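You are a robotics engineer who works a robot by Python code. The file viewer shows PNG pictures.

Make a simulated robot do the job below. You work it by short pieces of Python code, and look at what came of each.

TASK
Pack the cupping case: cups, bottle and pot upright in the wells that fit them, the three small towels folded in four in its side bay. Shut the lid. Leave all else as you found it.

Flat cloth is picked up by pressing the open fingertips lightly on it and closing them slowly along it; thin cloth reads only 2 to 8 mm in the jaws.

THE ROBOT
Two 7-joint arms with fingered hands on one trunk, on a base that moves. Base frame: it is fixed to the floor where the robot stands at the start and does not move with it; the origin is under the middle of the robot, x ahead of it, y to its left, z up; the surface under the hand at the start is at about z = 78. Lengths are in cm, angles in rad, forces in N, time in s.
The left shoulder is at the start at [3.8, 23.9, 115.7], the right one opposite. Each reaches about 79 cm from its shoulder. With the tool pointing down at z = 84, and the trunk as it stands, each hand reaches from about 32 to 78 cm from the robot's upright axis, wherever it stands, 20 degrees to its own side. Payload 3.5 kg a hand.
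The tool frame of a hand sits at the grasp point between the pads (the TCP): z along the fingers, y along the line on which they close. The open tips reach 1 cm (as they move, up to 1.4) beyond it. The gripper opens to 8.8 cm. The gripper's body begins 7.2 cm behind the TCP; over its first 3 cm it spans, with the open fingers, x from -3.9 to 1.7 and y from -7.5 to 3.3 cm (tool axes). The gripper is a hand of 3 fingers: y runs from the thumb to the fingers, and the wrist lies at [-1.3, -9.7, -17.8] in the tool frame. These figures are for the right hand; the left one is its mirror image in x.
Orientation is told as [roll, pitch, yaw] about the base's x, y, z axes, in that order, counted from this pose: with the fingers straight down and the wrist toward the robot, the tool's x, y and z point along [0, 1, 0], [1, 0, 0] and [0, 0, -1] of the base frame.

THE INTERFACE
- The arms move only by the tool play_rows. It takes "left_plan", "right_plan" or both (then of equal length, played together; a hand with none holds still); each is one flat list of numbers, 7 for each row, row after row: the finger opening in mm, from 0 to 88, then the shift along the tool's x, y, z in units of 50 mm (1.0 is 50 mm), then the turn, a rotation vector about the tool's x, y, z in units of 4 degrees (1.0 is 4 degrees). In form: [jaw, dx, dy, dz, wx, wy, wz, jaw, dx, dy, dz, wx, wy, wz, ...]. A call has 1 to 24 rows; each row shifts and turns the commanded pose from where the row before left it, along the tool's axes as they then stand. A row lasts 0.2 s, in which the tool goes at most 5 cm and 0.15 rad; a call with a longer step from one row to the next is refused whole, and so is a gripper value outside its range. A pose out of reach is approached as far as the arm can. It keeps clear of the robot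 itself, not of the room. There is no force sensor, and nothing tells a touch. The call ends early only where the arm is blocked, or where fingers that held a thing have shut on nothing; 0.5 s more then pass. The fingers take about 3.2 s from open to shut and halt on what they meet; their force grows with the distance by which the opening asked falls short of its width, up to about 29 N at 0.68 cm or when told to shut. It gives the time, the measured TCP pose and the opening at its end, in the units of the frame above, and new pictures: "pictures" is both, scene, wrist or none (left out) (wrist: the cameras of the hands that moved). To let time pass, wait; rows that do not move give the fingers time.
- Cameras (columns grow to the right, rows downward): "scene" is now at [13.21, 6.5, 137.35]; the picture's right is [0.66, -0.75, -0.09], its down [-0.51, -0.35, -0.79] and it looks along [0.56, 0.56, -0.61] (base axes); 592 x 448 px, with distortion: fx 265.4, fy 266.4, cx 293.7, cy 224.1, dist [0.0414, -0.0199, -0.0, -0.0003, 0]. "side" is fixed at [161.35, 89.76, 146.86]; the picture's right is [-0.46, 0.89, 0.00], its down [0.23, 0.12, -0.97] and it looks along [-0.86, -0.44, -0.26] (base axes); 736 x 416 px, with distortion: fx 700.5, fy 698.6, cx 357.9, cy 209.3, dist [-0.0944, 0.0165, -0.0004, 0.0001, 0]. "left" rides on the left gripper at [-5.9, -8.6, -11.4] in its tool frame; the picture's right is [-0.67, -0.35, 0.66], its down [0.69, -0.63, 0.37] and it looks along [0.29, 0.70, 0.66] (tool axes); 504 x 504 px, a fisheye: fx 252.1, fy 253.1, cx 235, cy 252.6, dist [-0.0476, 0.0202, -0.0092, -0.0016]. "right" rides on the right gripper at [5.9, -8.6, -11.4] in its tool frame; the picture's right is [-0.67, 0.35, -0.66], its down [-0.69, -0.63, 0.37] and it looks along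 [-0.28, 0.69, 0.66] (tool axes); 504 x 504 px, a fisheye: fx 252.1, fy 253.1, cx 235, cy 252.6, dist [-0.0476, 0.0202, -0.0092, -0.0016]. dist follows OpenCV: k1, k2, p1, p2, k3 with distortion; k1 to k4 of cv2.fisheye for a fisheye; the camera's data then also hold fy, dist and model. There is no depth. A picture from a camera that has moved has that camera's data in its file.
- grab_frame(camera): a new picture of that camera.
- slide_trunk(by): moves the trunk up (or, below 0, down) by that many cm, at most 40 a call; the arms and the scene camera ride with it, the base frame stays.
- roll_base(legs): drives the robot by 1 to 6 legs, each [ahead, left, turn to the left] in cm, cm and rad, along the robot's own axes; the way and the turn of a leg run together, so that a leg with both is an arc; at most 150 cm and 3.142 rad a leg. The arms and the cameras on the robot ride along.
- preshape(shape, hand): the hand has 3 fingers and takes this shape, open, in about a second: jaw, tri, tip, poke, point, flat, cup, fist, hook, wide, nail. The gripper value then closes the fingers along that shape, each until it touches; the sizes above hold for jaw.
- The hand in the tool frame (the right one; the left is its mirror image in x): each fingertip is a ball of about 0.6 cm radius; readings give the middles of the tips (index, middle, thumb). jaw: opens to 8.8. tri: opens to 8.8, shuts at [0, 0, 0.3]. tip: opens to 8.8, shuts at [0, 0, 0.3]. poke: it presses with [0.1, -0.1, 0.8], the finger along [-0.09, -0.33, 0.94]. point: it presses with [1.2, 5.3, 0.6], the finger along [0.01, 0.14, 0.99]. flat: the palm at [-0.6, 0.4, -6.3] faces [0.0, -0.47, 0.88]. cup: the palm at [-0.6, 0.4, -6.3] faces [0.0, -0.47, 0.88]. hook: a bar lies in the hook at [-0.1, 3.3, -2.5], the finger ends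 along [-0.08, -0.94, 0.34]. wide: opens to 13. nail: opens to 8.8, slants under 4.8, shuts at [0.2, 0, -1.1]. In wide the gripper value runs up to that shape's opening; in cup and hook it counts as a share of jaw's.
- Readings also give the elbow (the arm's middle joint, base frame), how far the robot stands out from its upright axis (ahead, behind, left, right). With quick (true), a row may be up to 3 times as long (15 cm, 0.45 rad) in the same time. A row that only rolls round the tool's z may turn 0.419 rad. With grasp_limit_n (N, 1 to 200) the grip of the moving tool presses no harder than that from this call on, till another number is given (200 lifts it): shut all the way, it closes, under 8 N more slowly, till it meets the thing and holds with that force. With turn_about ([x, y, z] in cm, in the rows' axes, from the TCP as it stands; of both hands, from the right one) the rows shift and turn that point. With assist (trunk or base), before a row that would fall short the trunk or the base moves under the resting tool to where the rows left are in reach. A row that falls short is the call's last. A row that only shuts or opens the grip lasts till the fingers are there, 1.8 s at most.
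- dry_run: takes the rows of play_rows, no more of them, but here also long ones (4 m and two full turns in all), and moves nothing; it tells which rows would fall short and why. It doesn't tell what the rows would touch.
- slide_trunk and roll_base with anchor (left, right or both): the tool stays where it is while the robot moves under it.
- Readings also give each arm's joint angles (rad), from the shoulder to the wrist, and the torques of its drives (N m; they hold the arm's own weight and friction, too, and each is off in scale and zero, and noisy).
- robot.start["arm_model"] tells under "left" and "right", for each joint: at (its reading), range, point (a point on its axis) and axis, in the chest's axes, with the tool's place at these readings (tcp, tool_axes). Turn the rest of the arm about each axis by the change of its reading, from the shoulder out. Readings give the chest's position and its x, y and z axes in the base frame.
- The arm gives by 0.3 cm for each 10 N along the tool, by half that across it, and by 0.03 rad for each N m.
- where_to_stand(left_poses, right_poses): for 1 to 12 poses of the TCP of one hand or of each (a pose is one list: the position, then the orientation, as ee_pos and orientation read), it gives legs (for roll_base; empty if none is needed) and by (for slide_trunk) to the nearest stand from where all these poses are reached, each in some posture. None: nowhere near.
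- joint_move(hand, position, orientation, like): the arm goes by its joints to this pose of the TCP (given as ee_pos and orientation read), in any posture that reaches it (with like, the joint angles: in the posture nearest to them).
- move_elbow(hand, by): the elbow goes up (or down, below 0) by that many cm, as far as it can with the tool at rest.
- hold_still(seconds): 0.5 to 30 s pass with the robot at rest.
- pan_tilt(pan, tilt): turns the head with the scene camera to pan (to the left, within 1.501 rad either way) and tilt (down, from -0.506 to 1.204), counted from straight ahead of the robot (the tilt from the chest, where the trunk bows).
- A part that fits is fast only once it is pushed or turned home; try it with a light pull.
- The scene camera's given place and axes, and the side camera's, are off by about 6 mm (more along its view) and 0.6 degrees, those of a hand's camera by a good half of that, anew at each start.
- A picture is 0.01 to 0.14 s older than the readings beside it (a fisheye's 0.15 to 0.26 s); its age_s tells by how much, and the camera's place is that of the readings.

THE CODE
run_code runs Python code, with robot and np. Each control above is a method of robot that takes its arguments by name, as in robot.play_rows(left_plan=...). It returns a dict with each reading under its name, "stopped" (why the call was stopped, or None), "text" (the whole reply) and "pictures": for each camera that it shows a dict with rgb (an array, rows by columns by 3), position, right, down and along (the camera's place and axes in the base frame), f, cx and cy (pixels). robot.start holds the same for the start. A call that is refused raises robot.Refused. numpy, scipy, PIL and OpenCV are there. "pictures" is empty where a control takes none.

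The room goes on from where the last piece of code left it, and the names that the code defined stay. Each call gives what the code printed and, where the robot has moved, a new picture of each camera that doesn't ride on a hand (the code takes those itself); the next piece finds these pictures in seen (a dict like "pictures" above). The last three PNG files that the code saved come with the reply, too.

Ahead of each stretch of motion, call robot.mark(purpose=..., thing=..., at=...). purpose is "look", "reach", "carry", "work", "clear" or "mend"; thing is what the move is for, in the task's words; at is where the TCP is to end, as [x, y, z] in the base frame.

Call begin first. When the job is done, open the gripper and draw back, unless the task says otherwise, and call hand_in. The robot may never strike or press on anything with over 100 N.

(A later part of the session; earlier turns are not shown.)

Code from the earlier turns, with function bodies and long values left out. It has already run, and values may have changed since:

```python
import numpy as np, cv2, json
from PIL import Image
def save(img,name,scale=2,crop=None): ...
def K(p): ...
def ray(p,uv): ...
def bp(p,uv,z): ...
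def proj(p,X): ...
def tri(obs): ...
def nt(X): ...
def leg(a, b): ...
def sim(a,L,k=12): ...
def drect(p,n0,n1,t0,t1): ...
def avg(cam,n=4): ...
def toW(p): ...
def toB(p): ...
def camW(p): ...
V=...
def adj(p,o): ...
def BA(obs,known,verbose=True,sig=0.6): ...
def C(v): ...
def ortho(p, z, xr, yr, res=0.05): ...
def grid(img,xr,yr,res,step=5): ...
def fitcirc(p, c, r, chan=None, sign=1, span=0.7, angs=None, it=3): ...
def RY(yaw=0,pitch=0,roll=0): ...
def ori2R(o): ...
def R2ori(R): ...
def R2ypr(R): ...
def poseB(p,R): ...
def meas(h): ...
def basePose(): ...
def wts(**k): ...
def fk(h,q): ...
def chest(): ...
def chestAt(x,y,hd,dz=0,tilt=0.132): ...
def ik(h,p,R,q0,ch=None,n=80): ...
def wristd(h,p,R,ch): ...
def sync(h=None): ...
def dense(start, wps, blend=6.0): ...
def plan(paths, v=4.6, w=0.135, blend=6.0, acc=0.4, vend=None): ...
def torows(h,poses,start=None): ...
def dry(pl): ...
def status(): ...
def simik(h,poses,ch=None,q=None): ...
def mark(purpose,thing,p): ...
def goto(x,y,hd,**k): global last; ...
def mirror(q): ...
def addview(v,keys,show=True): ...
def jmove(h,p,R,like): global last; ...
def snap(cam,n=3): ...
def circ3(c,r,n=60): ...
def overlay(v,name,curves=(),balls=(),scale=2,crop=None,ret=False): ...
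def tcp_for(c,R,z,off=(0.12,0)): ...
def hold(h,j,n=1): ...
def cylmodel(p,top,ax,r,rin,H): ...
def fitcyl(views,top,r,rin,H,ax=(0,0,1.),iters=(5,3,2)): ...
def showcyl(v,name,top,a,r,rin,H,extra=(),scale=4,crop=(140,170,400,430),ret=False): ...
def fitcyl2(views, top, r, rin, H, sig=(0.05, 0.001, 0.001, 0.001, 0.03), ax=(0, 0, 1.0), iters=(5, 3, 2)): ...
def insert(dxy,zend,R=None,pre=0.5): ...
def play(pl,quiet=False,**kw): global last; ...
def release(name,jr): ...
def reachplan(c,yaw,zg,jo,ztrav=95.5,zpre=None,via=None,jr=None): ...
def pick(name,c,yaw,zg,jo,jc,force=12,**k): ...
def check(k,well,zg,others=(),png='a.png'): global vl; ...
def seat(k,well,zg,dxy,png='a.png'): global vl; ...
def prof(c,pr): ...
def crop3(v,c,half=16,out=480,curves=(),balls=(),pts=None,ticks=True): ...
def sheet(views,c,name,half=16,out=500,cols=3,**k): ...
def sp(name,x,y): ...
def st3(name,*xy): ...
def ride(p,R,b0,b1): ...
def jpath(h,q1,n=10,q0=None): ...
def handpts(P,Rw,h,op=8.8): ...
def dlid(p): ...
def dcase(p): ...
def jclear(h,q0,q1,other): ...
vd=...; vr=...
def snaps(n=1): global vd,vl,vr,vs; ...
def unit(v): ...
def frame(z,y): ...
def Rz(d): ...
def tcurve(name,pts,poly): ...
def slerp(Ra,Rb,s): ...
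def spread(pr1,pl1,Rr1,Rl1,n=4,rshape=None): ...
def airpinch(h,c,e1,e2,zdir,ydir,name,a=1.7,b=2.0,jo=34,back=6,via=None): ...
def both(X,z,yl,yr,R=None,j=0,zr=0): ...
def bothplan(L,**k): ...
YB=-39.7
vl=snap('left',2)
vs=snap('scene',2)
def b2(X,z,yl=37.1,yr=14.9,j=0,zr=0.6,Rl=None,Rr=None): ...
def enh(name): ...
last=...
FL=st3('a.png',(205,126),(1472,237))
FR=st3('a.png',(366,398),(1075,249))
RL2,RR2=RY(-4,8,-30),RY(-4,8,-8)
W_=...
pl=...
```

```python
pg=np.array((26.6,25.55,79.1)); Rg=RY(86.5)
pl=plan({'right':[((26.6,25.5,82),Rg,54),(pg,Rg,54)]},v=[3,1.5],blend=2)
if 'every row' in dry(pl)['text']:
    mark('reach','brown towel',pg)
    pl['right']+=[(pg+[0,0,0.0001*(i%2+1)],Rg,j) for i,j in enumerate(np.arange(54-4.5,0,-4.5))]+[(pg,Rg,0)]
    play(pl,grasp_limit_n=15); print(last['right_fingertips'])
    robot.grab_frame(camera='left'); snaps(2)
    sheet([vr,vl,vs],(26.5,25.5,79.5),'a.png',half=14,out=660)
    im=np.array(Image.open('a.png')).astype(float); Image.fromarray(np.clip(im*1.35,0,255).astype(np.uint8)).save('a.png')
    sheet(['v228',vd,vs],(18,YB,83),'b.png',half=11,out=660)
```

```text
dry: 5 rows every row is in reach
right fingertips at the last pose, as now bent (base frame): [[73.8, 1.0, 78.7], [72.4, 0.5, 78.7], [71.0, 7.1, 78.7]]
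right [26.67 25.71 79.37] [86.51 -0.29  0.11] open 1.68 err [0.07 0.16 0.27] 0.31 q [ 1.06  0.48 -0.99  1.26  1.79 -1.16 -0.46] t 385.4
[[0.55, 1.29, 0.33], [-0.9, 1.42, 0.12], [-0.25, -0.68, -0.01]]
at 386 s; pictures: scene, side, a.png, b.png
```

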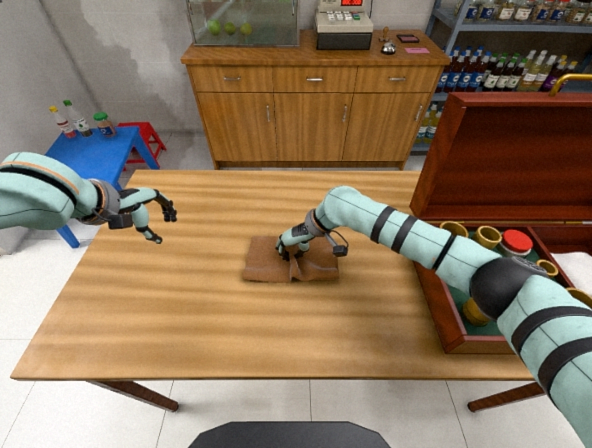

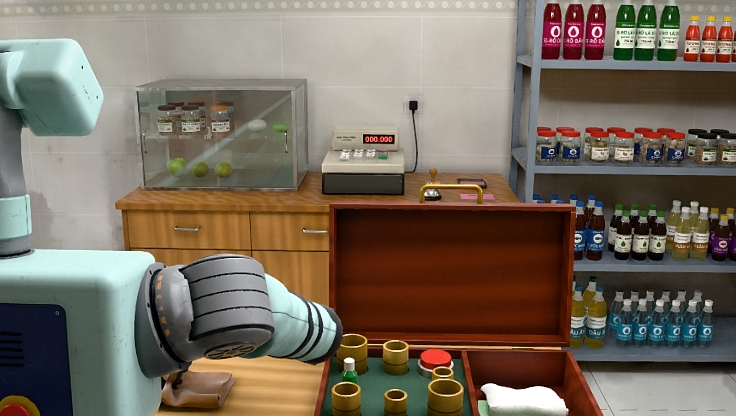

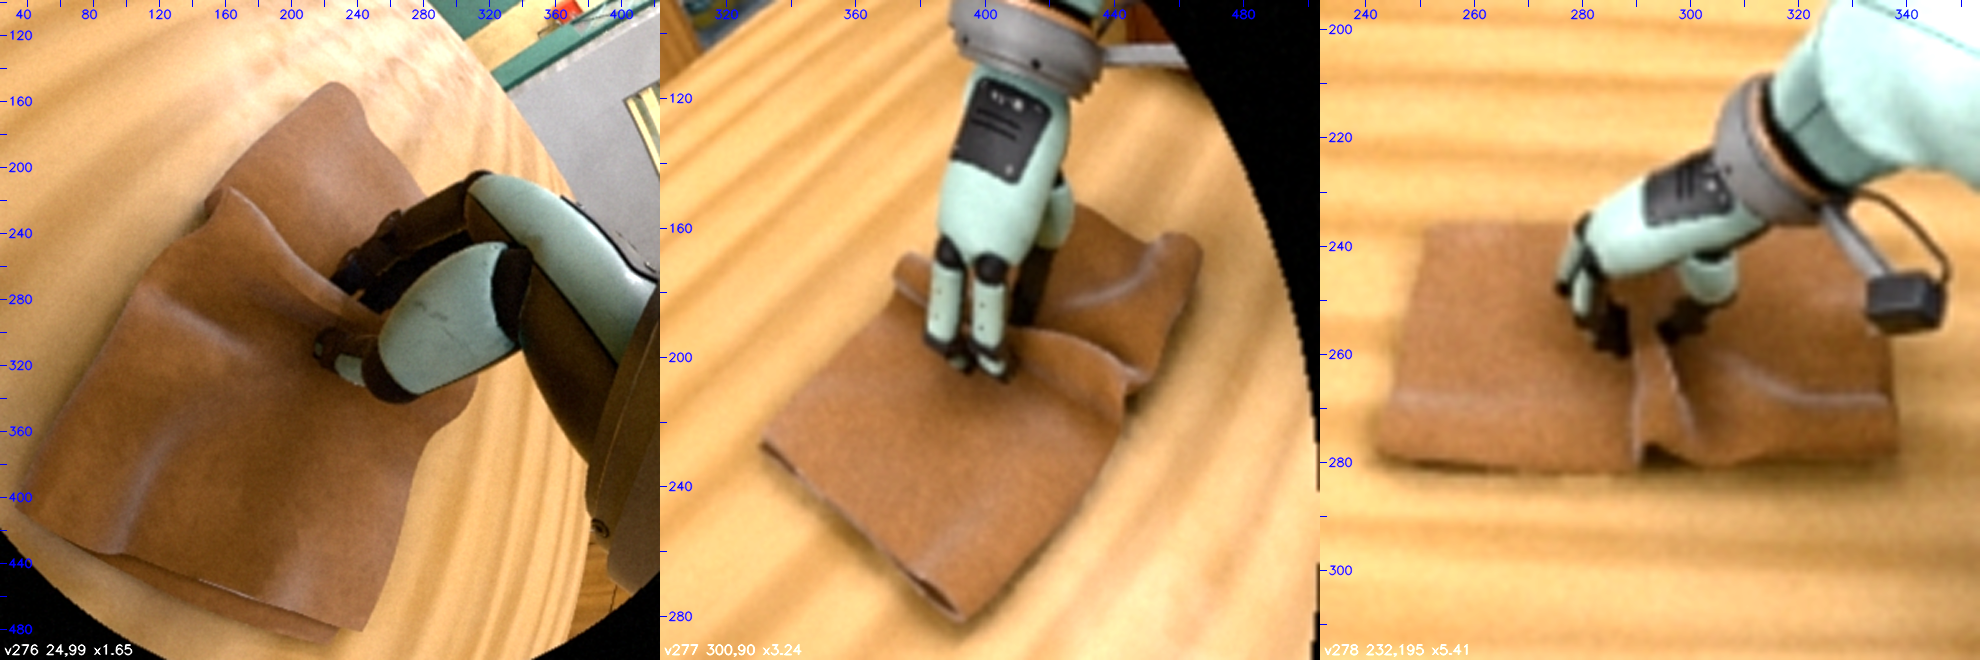

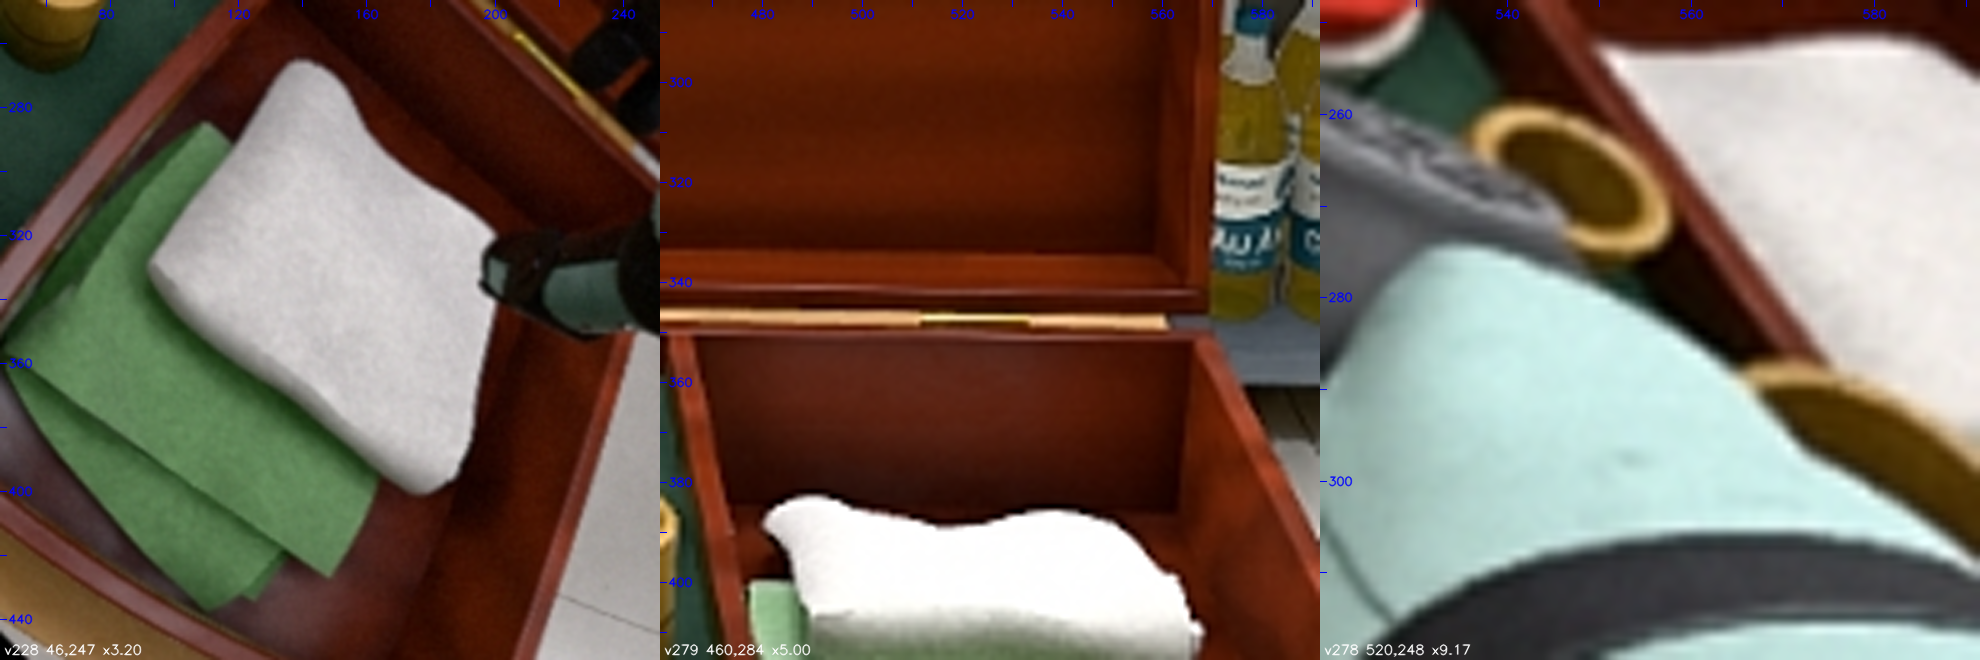

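```python
st3('b.png',(152,267),(812,615)); st3('b.png',(300,66),(810,497)); st3('b.png',(205,123),(752,582)); st3('b.png',(465,450),(1200,630)); st3('b.png',(470,225),(1080,512))
yb=-39.0; Rb=RY(-2,4,-2)
carry=[((26.6,25.6,91.5),Rg,0),((23,19,100.5),RY(65),0),((13,0,104.5),RY(35),0),((3,-23,103.5),RY(10),0),((0.3,-37,99.5),RY(0,2,-2),0),((0.5,yb,95.4),Rb,0)]
lay=[((8,yb,94.7),Rb,0),((13,yb,91.8),Rb,0),((17,yb,88.6),Rb,0),((19.3,yb,87),Rb,0)]
pl=plan({'right':carry+lay}); r=dry(pl); q,w,mm,el=simik('right',pl['right']); print(q,w,mm,el)
q0=np.array(last['right_joint angles'])
for p_,R_,j in pl['right'][::3]:
    q0,e,el=ik('right',p_,R_,q0); print(np.round(p_,1),q0,round(e,2),el)
```

```text
[ 15.31 -33.06  83.87] [0.04, 0.04]
[ 26.43 -33.7   82.25] [0.64, 0.64]
[ 22.21 -31.74  81.03] [0.11, 0.11]
[ 17.28 -46.68  82.42] [0.07, 0.07]
[ 27.43 -44.04  80.95] [0.53, 0.53]
dry: 26 rows every row is in reach
right fingertips at the last pose, as now bent (base frame): [[52.0, 64.9, 86.6], [51.3, 66.3, 86.7], [53.5, 66.4, 87.0]]
[ 1.21  1.7  -1.83  1.21  2.73 -0.52 -0.64] 1.3731713358653108 [1.53 0.02 0.69 0.08 0.13 1.55 2.32] [-10.1  -26.77 120.55]
[26.6 25.6 80.7] [ 1.08  0.5  -0.99  1.28  1.8  -1.18 -0.43] 0.02 [  7.5   -4.84 101.45]
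[25.8 24.1 92.9] [ 1.24  0.69 -0.96  1.56  1.91 -1.31 -0.09] 0.01 [  8.97  -8.73 107.78]
[ 21.5  16.2 100.9] [ 1.27  1.08 -0.91  2.01  1.83 -1.28  0.5 ] 0.0 [  4.56 -17.96 114.16]
[ 15.2   4.2 103.6] [ 1.08  1.64 -0.76  2.35  1.86 -1.11  0.67] 0.01 [ -8.39 -26.15 121.04]
[  9.4  -8.2 104.1] [ 0.95  2.32 -0.95  2.44  2.15 -0.59  0.13] 0.01 [-23.9  -22.71 132.35]
[  4.  -20.9 103.5] [ 1.45  2.49 -1.57  2.24  2.27 -0.84 -0.08] 1.34 [-31.26 -22.39 127.92]
[  0.9 -33.9 100.3] [ 1.54  2.53 -1.83  1.92  2.38 -0.83 -0.39] 0.01 [-32.78 -22.25 126.15]
[  7.7 -39.   94.4] [ 1.6   2.18 -2.05  1.59  2.41 -0.67 -0.45] 0.04 [-23.35 -26.3  124.9 ]
[ 18.1 -39.   87.8] [ 1.46  1.73 -2.13  1.25  2.84 -0.49 -0.74] 0.03 [-10.43 -26.54 122.27]
at 386 s; pictures: scene, side
```

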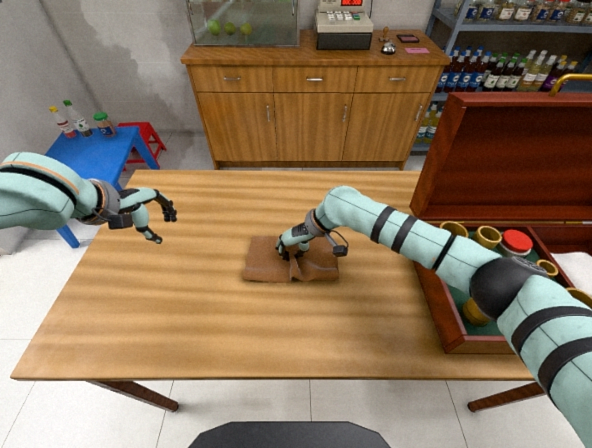

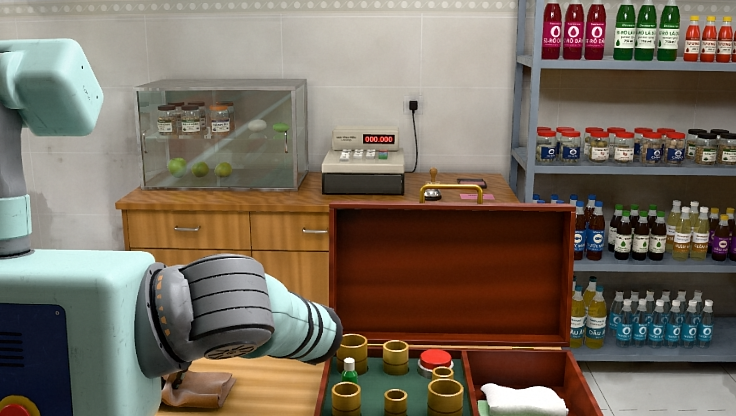

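```python
Rb=RY(-2,0,-2)
carry=[((26.6,25.6,91.5),Rg,0),((25,20,101),RY(65),0),((21,2,105),RY(32),0),((14,-24,105),RY(8),0),((3.5,-38,102.5),RY(0,0,-2),0),((0.5,yb,95.6),Rb,0)]
lay=[((8,yb,94.7),Rb,0),((13,yb,91.8),Rb,0),((17,yb,88.6),Rb,0),((19.3,yb,87),Rb,0)]
pl=plan({'right':carry+lay}); r=dry(pl); q,w,mm,el=simik('right',pl['right']); print(q,w,mm,el)
pl=plan({'right':carry},v=[2.4,3.2,4.2,4.2,3.5,2.2],blend=6,acc=0.3)
if 'every row' in r['text'] and w<1:
    mark('carry','brown towel',(19.3,yb,87)); play(pl); status(); print(last['right_fingertips'])
    robot.grab_frame(camera='right'); snaps(1)
    sheet([vr,vs,vd],(3,YB,90),'a.png',half=13,out=660)
```

```text
dry: 27 rows every row is in reach
right fingertips at the last pose, as now bent (base frame): [[52.0, 64.9, 86.6], [51.3, 66.3, 86.8], [53.5, 66.4, 87.0]]
[ 1.15  1.73 -1.79  1.25  2.84 -0.44 -0.8 ] 0.04733336027533628 [1.64 0.16 0.65 0.34 0.02 1.55 2.19] [-11.   -26.99 120.64]
right [  0.48 -39.08  95.5 ] [-2.12  0.11 -2.18] open 0.94 err [-0.02 -0.08 -0.1 ] 0.24 q [ 1.46  2.41 -2.    1.73  2.63 -0.62 -0.77] t 393.2
left [21.91 49.77 95.92] [ -7.8   -0.11 -10.2 ] open 3.86 err [-0.09 -0.23 -0.08] 0.31 q [ 1.32  1.53 -1.32  2.2   1.32 -0.93  1.39] elbow [ -5.58  76.5  120.6 ]
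right [  0.48 -39.08  95.5 ] [-2.12  0.11 -2.18] open 0.94 err [-0.02 -0.08 -0.1 ] 0.24 q [ 1.46  2.41 -2.    1.73  2.63 -0.62 -0.77] elbow [-29.71 -23.76 126.6 ]
t 393.2 stopped None
[[0.5, 0.84, 0.18], [-0.88, 1.18, 0.26], [-0.81, -0.73, 0.05]]
at 394 s; pictures: scene, side, a.png
```

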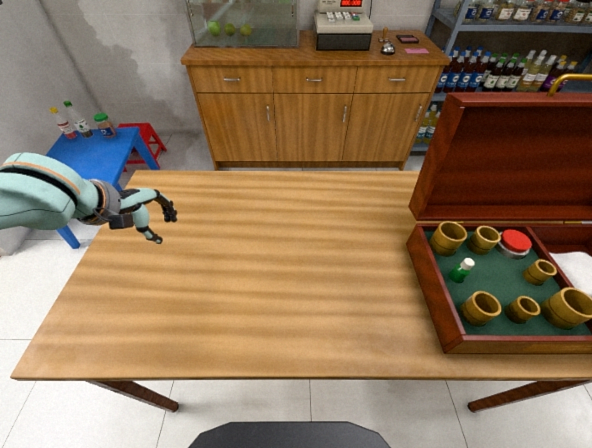

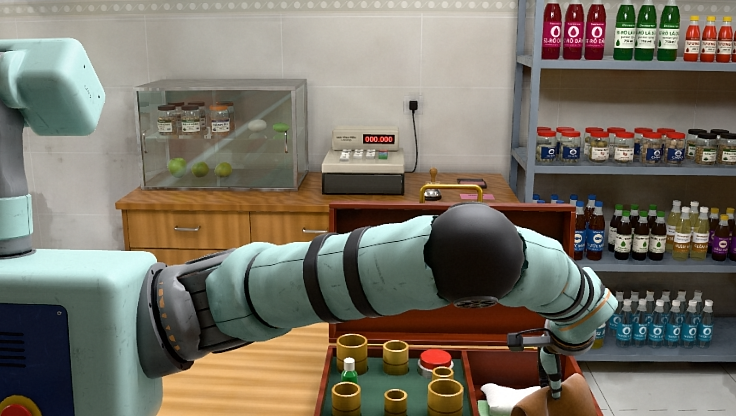

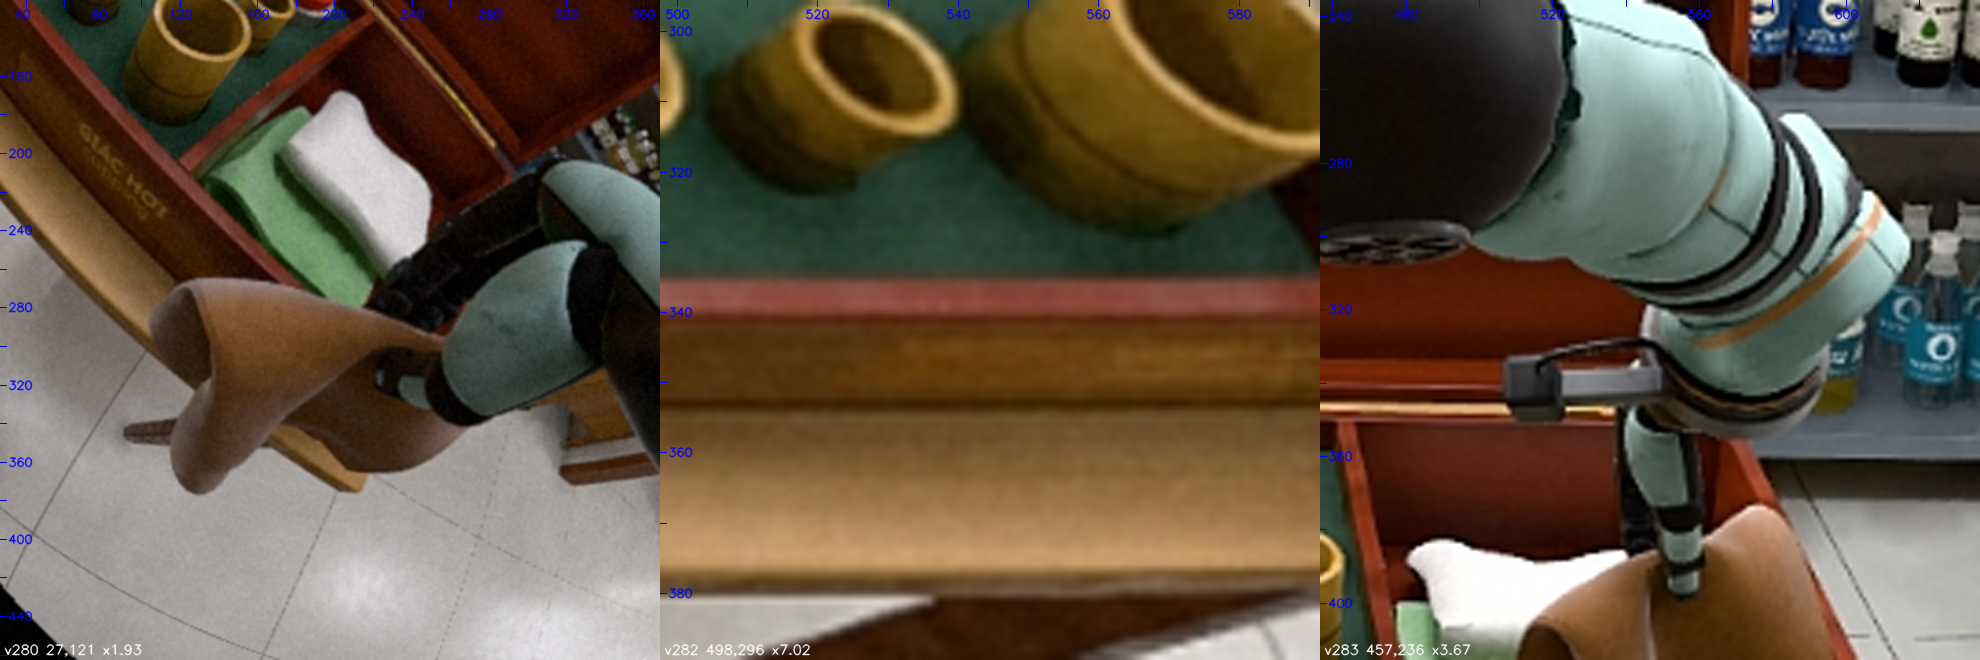

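```python
for q in [(1520,645),(1550,610),(1755,508),(1800,570),(1828,655)]:
    p_,uv=sp('a.png',*q); d=ray(p_,uv)[0]; print(q,p_['position']+d*(0.0-p_['position'][0])/d[0])
st3('a.png',(195,285),(1548,618))
for q in [(200,492),(172,460),(152,330),(370,470),(460,430),(300,430)]:
    print(q,[np.round(bp(*sp('a.png',*q),z),1) for z in (83,85,87)])
save(V[vr]['rgb'],'b.png',2)
```

```text
(1520, 645) [  0.   -33.77  92.33]
(1550, 610) [  0.   -34.83  93.93]
(1755, 508) [  0.   -42.39  98.55]
(1800, 570) [ -0.   -44.39  95.88]
(1828, 655) [  0.   -45.88  92.12]
[ -2.16 -33.94  94.91] [0.41, 0.41]
(200, 492) [array([ -5.1, -40.7,  83. ]), array([ -5.3, -40. ,  85. ]), array([ -5.6, -39.3,  87. ])]
(172, 460) [array([ -4.6, -38.6,  83. ]), array([ -4.8, -38.1,  85. ]), array([ -5.1, -37.6,  87. ])]
(152, 330) [array([  0.2, -34.2,  83. ]), array([ -0.5, -34.1,  85. ]), array([ -1.2, -33.9,  87. ])]
(370, 470) [array([  1.5, -49.4,  83. ]), array([  0.7, -48. ,  85. ]), array([ -0. , -46.5,  87. ])]
(460, 430) [array([  8.2, -55.5,  83. ]), array([  6.8, -53.6,  85. ]), array([  5.5, -51.6,  87. ])]
(300, 430) [array([  1.1, -43.9,  83. ]), array([  0.3, -43. ,  85. ]), array([ -0.4, -42. ,  87. ])]
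at 394 s; pictures: b.png
```

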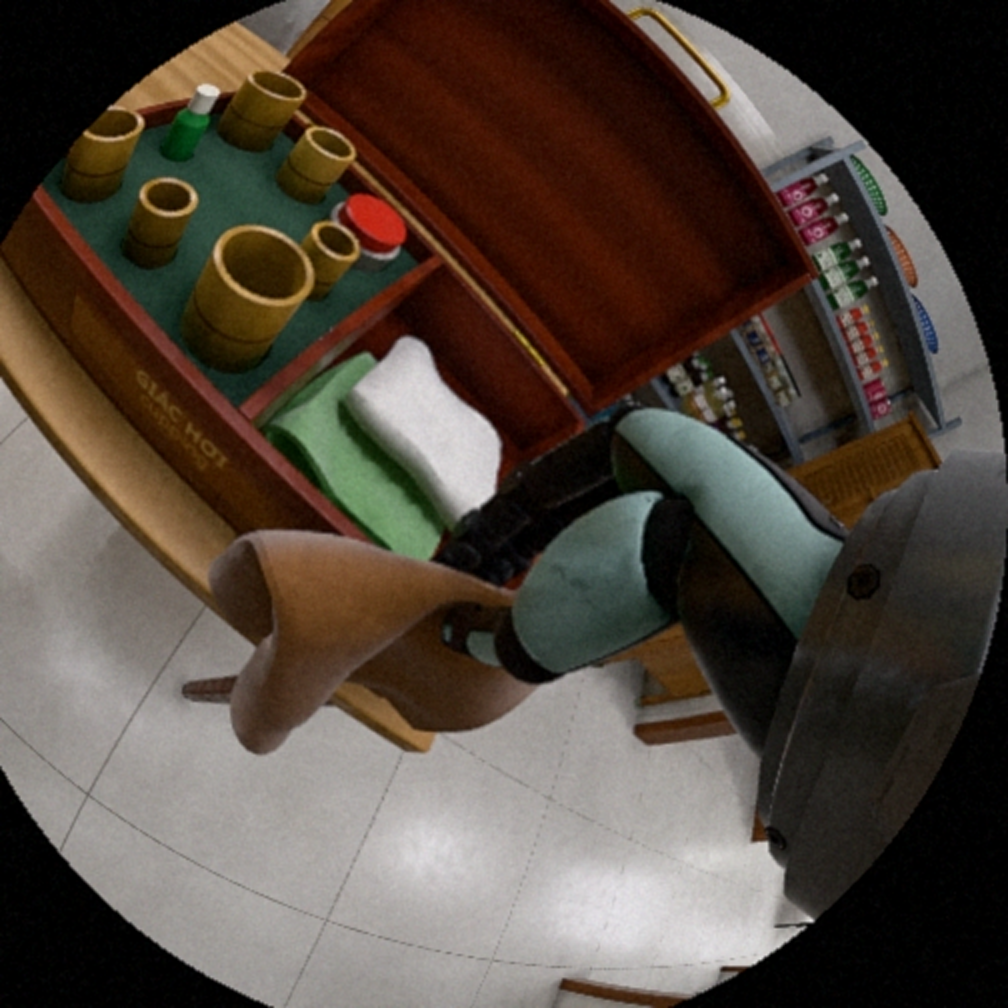

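```python
yb=-37.8; Rb=RY(-6,3,0)
lay=[((8,yb,94.6),Rb,0),((13,yb,91.8),Rb,0),((16.0,yb,89.6),Rb,0)]
fin=[((19.3,yb,87),Rb,0)]
pl=plan({'right':lay+fin}); r=dry(pl); q,w,mm,el=simik('right',pl['right']); print(q,w,mm,el)
pl=plan({'right':lay},v=[2.0,1.8,1.5],blend=3,acc=0.3)
if 'every row' in r['text']:
    play(pl); print(last['right_fingertips'])
    robot.grab_frame(camera='right'); snaps(1)
    sheet([vr,vd],(11,YB,87),'a.png',half=13,out=900,cols=2)
    im=np.array(Image.open('a.png')).astype(float); Image.fromarray(np.clip(im*1.35,0,255).astype(np.uint8)).save('a.png')
```

```text
dry: 7 rows every row is in reach
right fingertips at the last pose, as now bent (base frame): [[52.8, 64.1, 86.7], [52.0, 65.3, 86.6], [53.8, 65.8, 87.0]]
[ 1.22  1.73 -1.82  1.29  2.61 -0.45 -0.48] 0.03737949601464082 [1.55 0.2  0.6  0.78 0.26 2.27 2.3 ] [-10.89 -27.12 121.02]
right [ 16.02 -37.85  89.58] [-5.9   3.09 -0.11] open 0.74 err [ 0.02 -0.05 -0.02] 0.18 q [ 1.26  1.88 -1.84  1.43  2.56 -0.47 -0.46] t 398.9
[[0.45, 0.68, 0.27], [-0.88, 1.18, 0.26], [-0.75, -0.7, 0.08]]
at 399 s; pictures: scene, side, a.png
```

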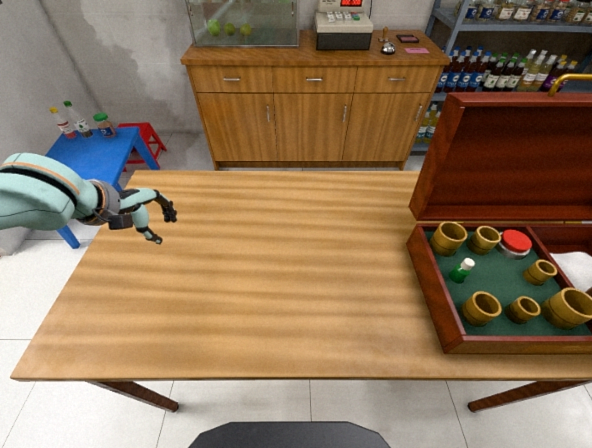

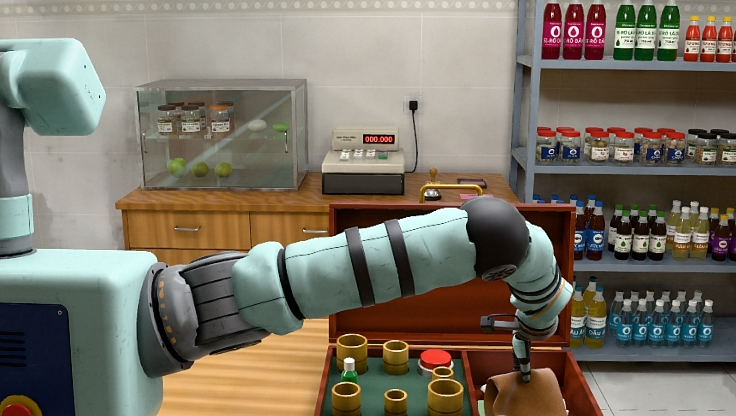

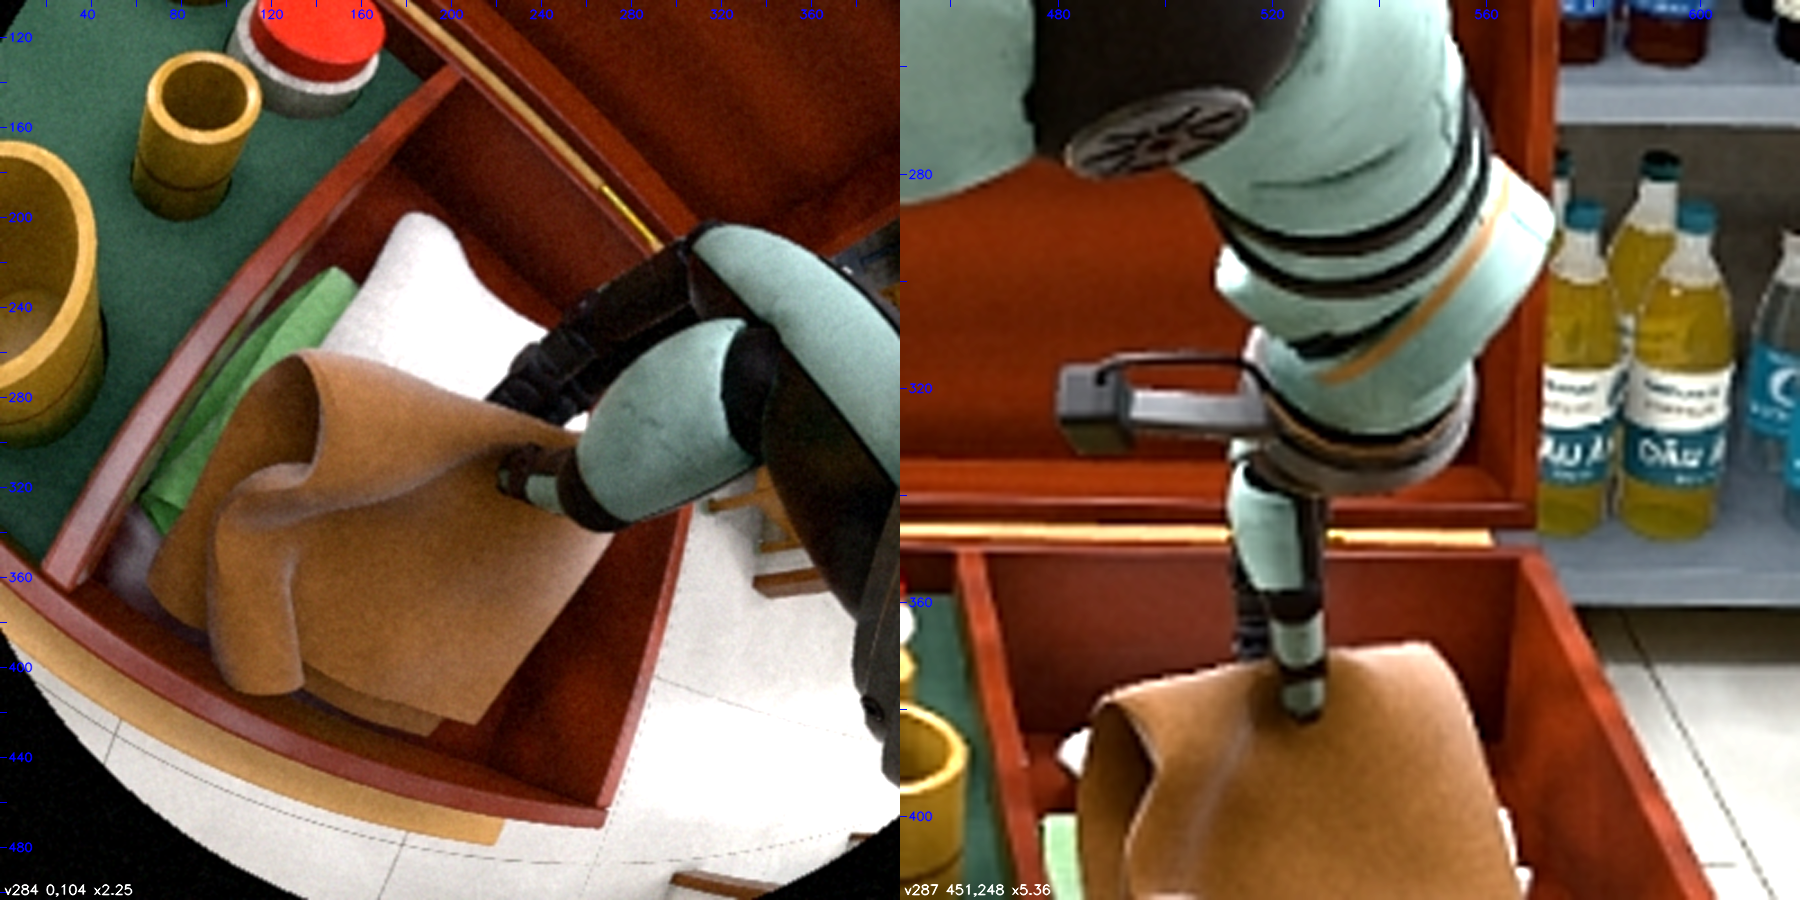

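```python
pl=plan({'right':[((19.0,yb,88.6),Rb,0),((20.3,yb,86.8),Rb,0)]},v=[1.4,1.2],blend=1.5,acc=0.3)
if 'every row' in dry(pl)['text']:
    play(pl); print(last['right_fingertips'])
    robot.grab_frame(camera='right'); snaps(2)
    sheet([vr,vd],(14,YB,85),'a.png',half=13,out=900,cols=2)
    im=np.array(Image.open('a.png')).astype(float); Image.fromarray(np.clip(im*1.35,0,255).astype(np.uint8)).save('a.png')
```

```text
dry: 5 rows every row is in reach
right fingertips at the last pose, as now bent (base frame): [[52.0, 63.7, 86.4], [51.1, 64.9, 86.4], [52.9, 65.4, 86.7]]
right [ 20.33 -37.9   86.76] [-5.9   3.09 -0.11] open 0.7 err [ 0.03 -0.1  -0.04] 0.18 q [ 1.2   1.7  -1.8   1.24  2.63 -0.47 -0.49] t 400.4
[[0.58, 0.81, 0.29], [-0.91, 1.22, 0.32], [-0.79, -0.67, 0.08]]
at 401 s; pictures: scene, side, a.png
```

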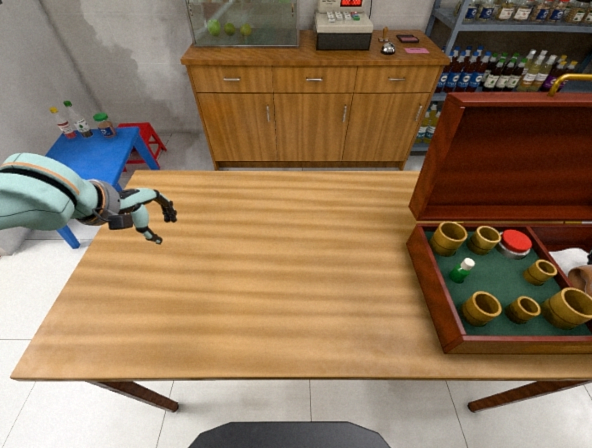

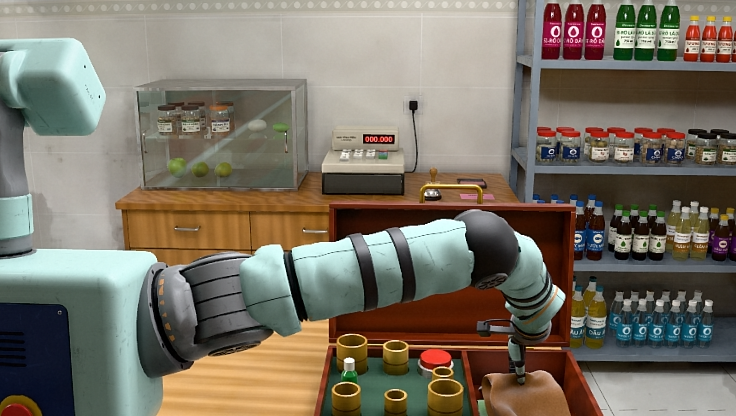

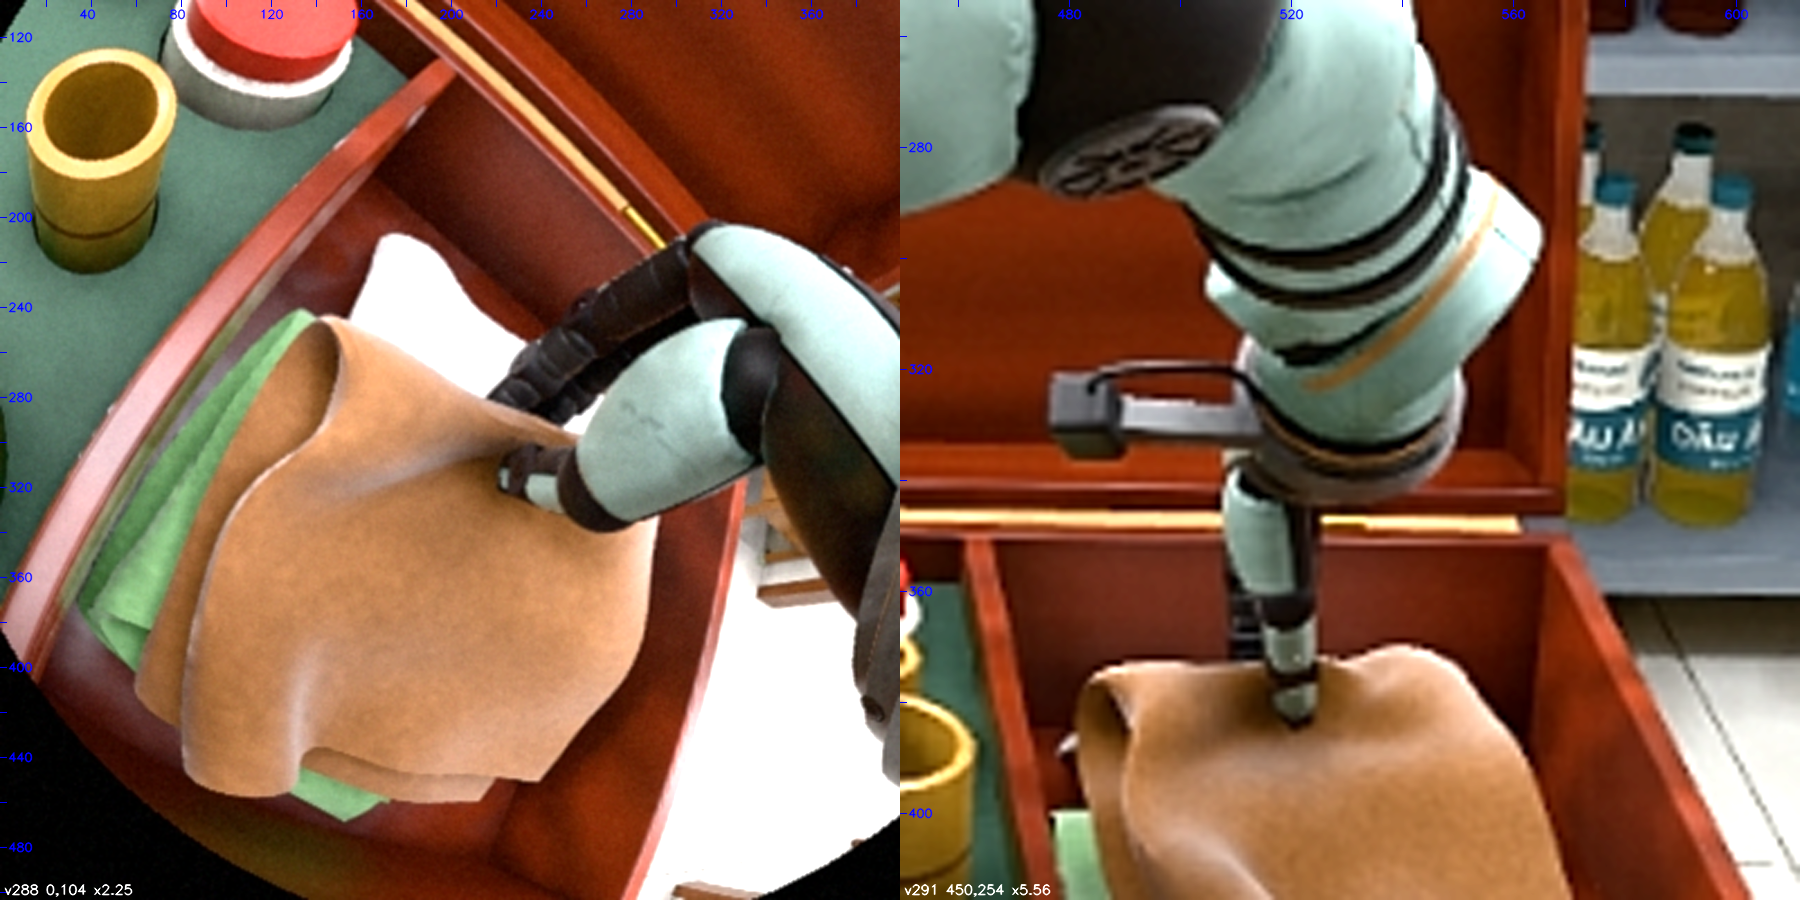

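```python
pl=plan({'right':[((21.3,yb,87.1),Rb,18),((22.6,yb,88.3),Rb,30),((22,yb,93),RY(-5,0,0),34),((19,-36,102),RY(0,-10,0),42)]},v=[1.2,1.5,3,3.5],blend=1.5)
if 'every row' in dry(pl)['text']:
    mark('clear','brown towel',(19,-36,102)); play(pl)
    robot.grab_frame(camera='right'); snaps(3); status()
    sheet([vr,vs,vd],(18,YB,84),'a.png',half=13,out=660)
    o=grid(ortho(C(vr),84,(2,36),(-54,-26),0.04),(2,36),(-54,-26),0.04); Image.fromarray(o).save('b.png')
    save(V[vr]['rgb'],'c.png',2)
```

```text
dry: 11 rows every row is in reach
right fingertips at the last pose, as now bent (base frame): [[53.9, 62.5, 101.8], [52.9, 63.6, 101.8], [54.6, 64.2, 101.8]]
right [ 19.03 -36.06 101.97] [-0.12 -9.91  0.11] open 4.06 err [ 0.03 -0.06 -0.03] 0.17 q [ 1.37  2.06 -1.65  1.53  2.58 -0.58 -0.48] t 403.3
left [21.94 49.78 95.9 ] [ -7.8   -0.11 -10.2 ] open 3.86 err [-0.06 -0.22 -0.1 ] 0.31 q [ 1.32  1.53 -1.32  2.2   1.32 -0.93  1.39] elbow [ -5.58  76.5  120.7 ]
right [ 19.03 -36.06 101.97] [-0.12 -9.91  0.11] open 4.06 err [ 0.03 -0.06 -0.03] 0.17 q [ 1.37  2.06 -1.65  1.53  2.58 -0.58 -0.48] elbow [-19.19 -26.41 126.  ]
t 403.3 stopped None
at 403 s; pictures: scene, side, a.png, b.png, c.png
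```

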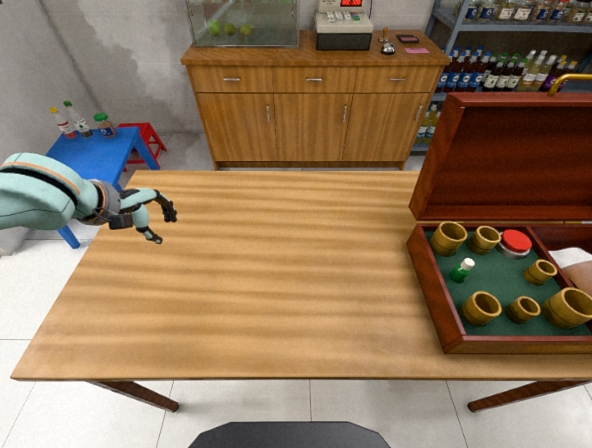

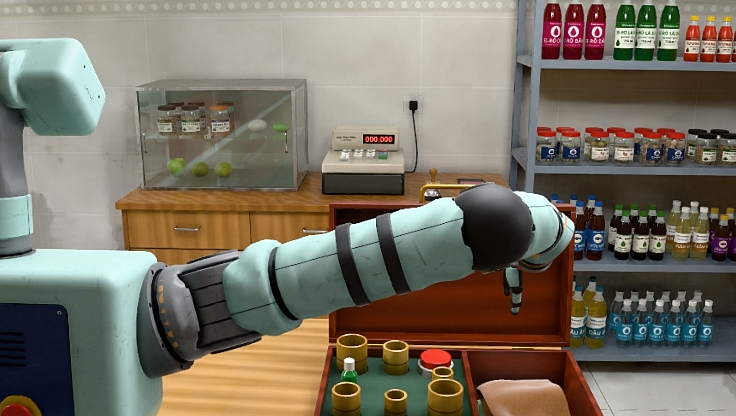

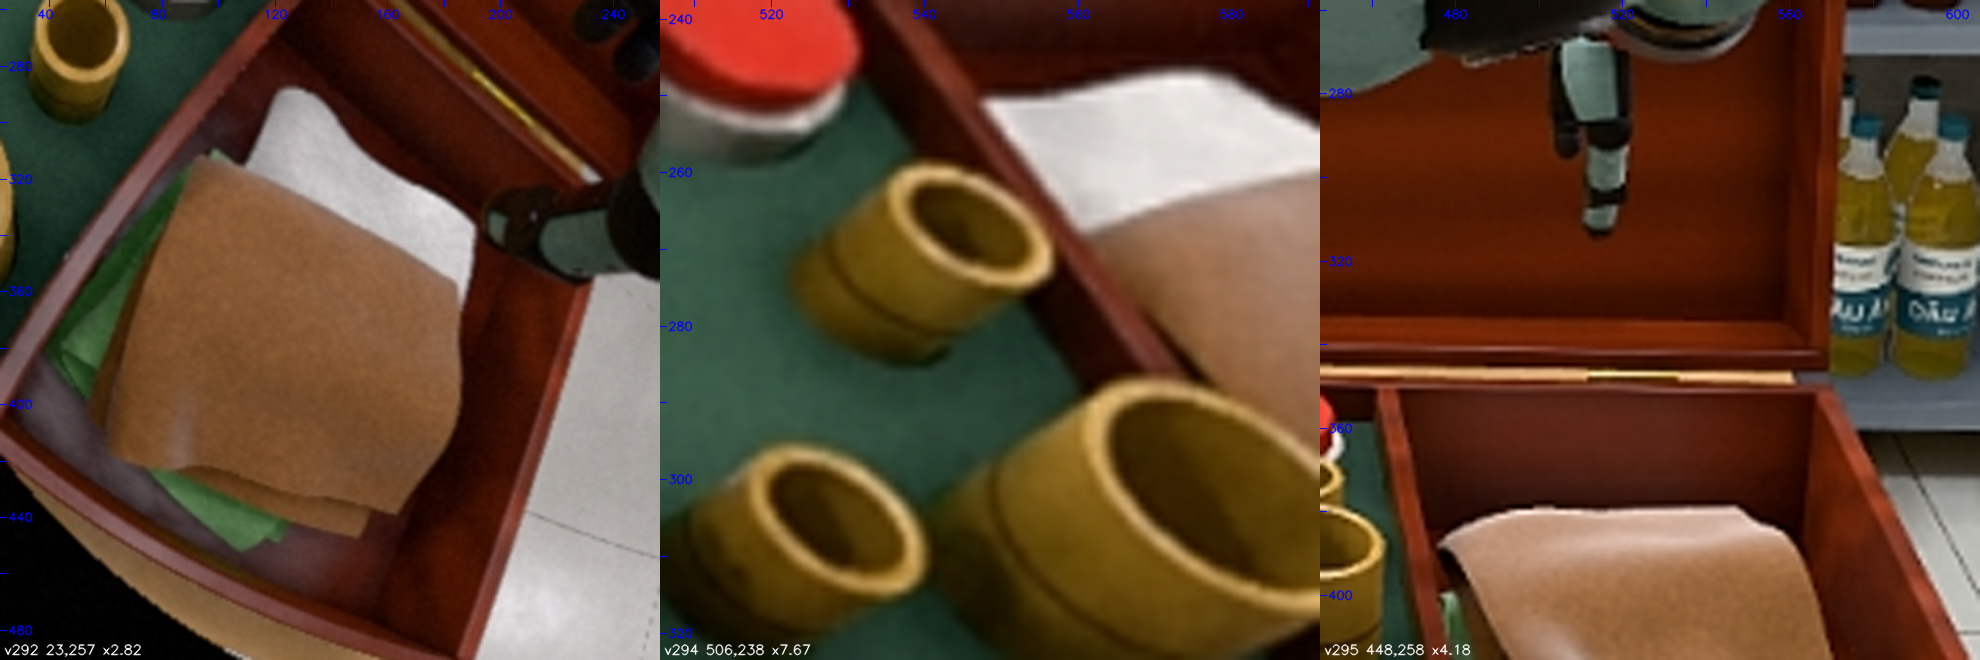

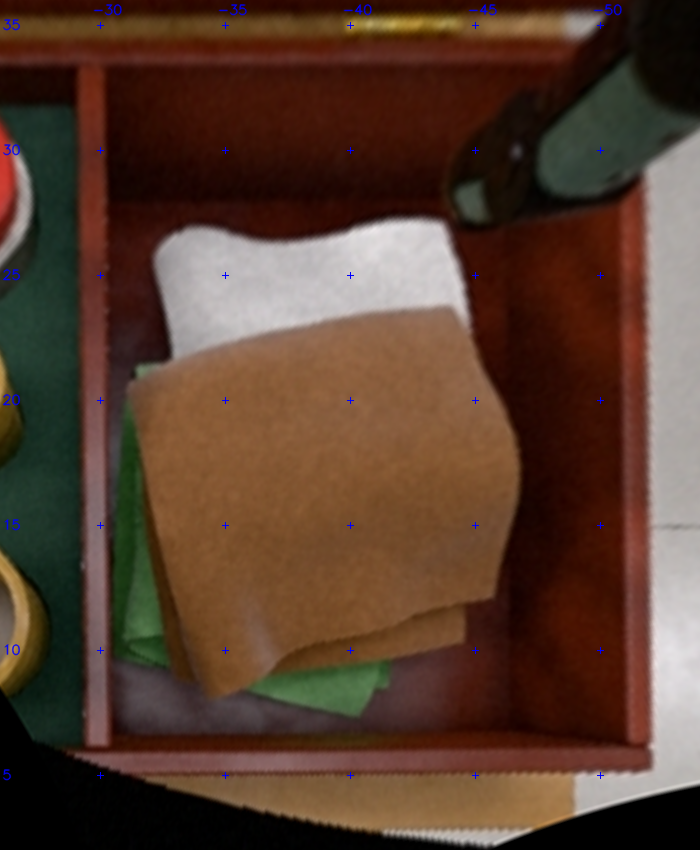

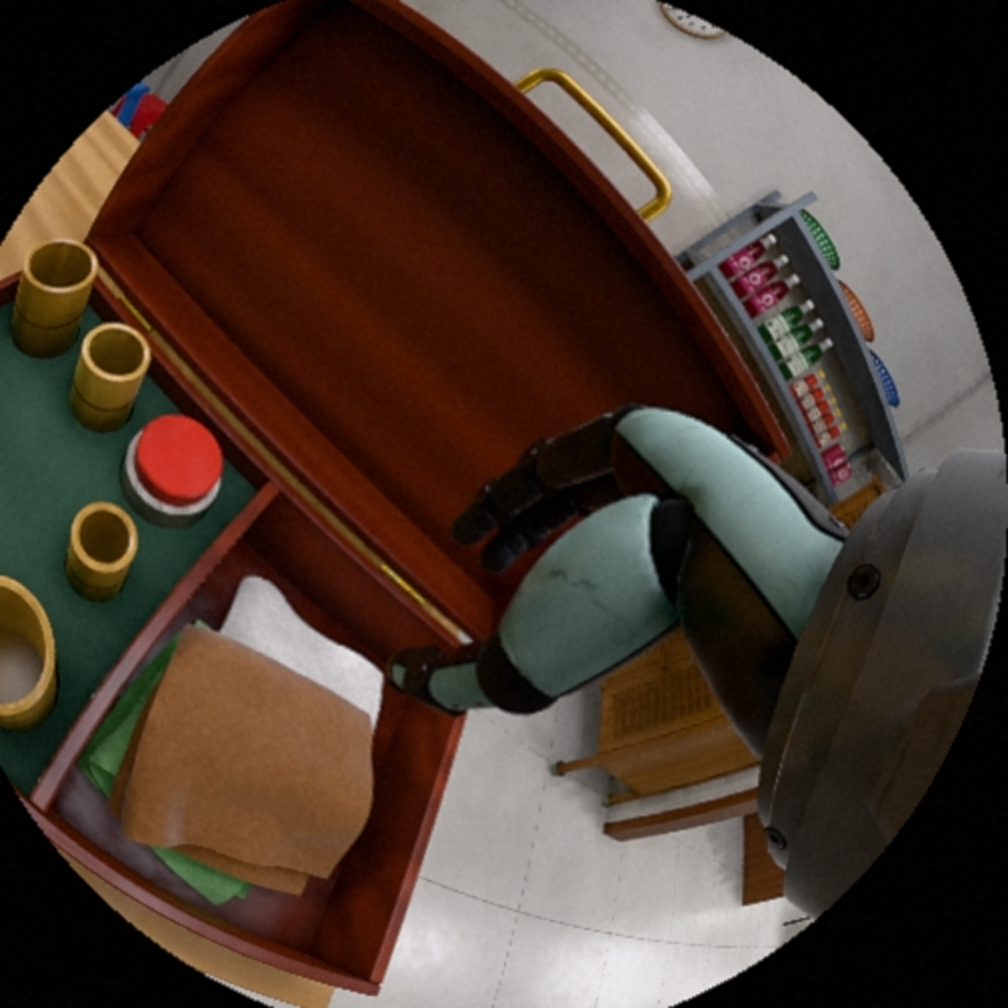

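```python
sheet([vr,'v279','v280',vs],(39,-27,115),'a.png',half=10,out=490,cols=4)
sheet([vr,'v279','v280',vs],(33,-44,87),'b.png',half=8,out=490,cols=4)
sheet([vr,'v279','v280',vs],(34,-7,88),'c.png',half=8,out=490,cols=4)
```

```text
at 403 s; pictures: a.png, b.png, c.png
```

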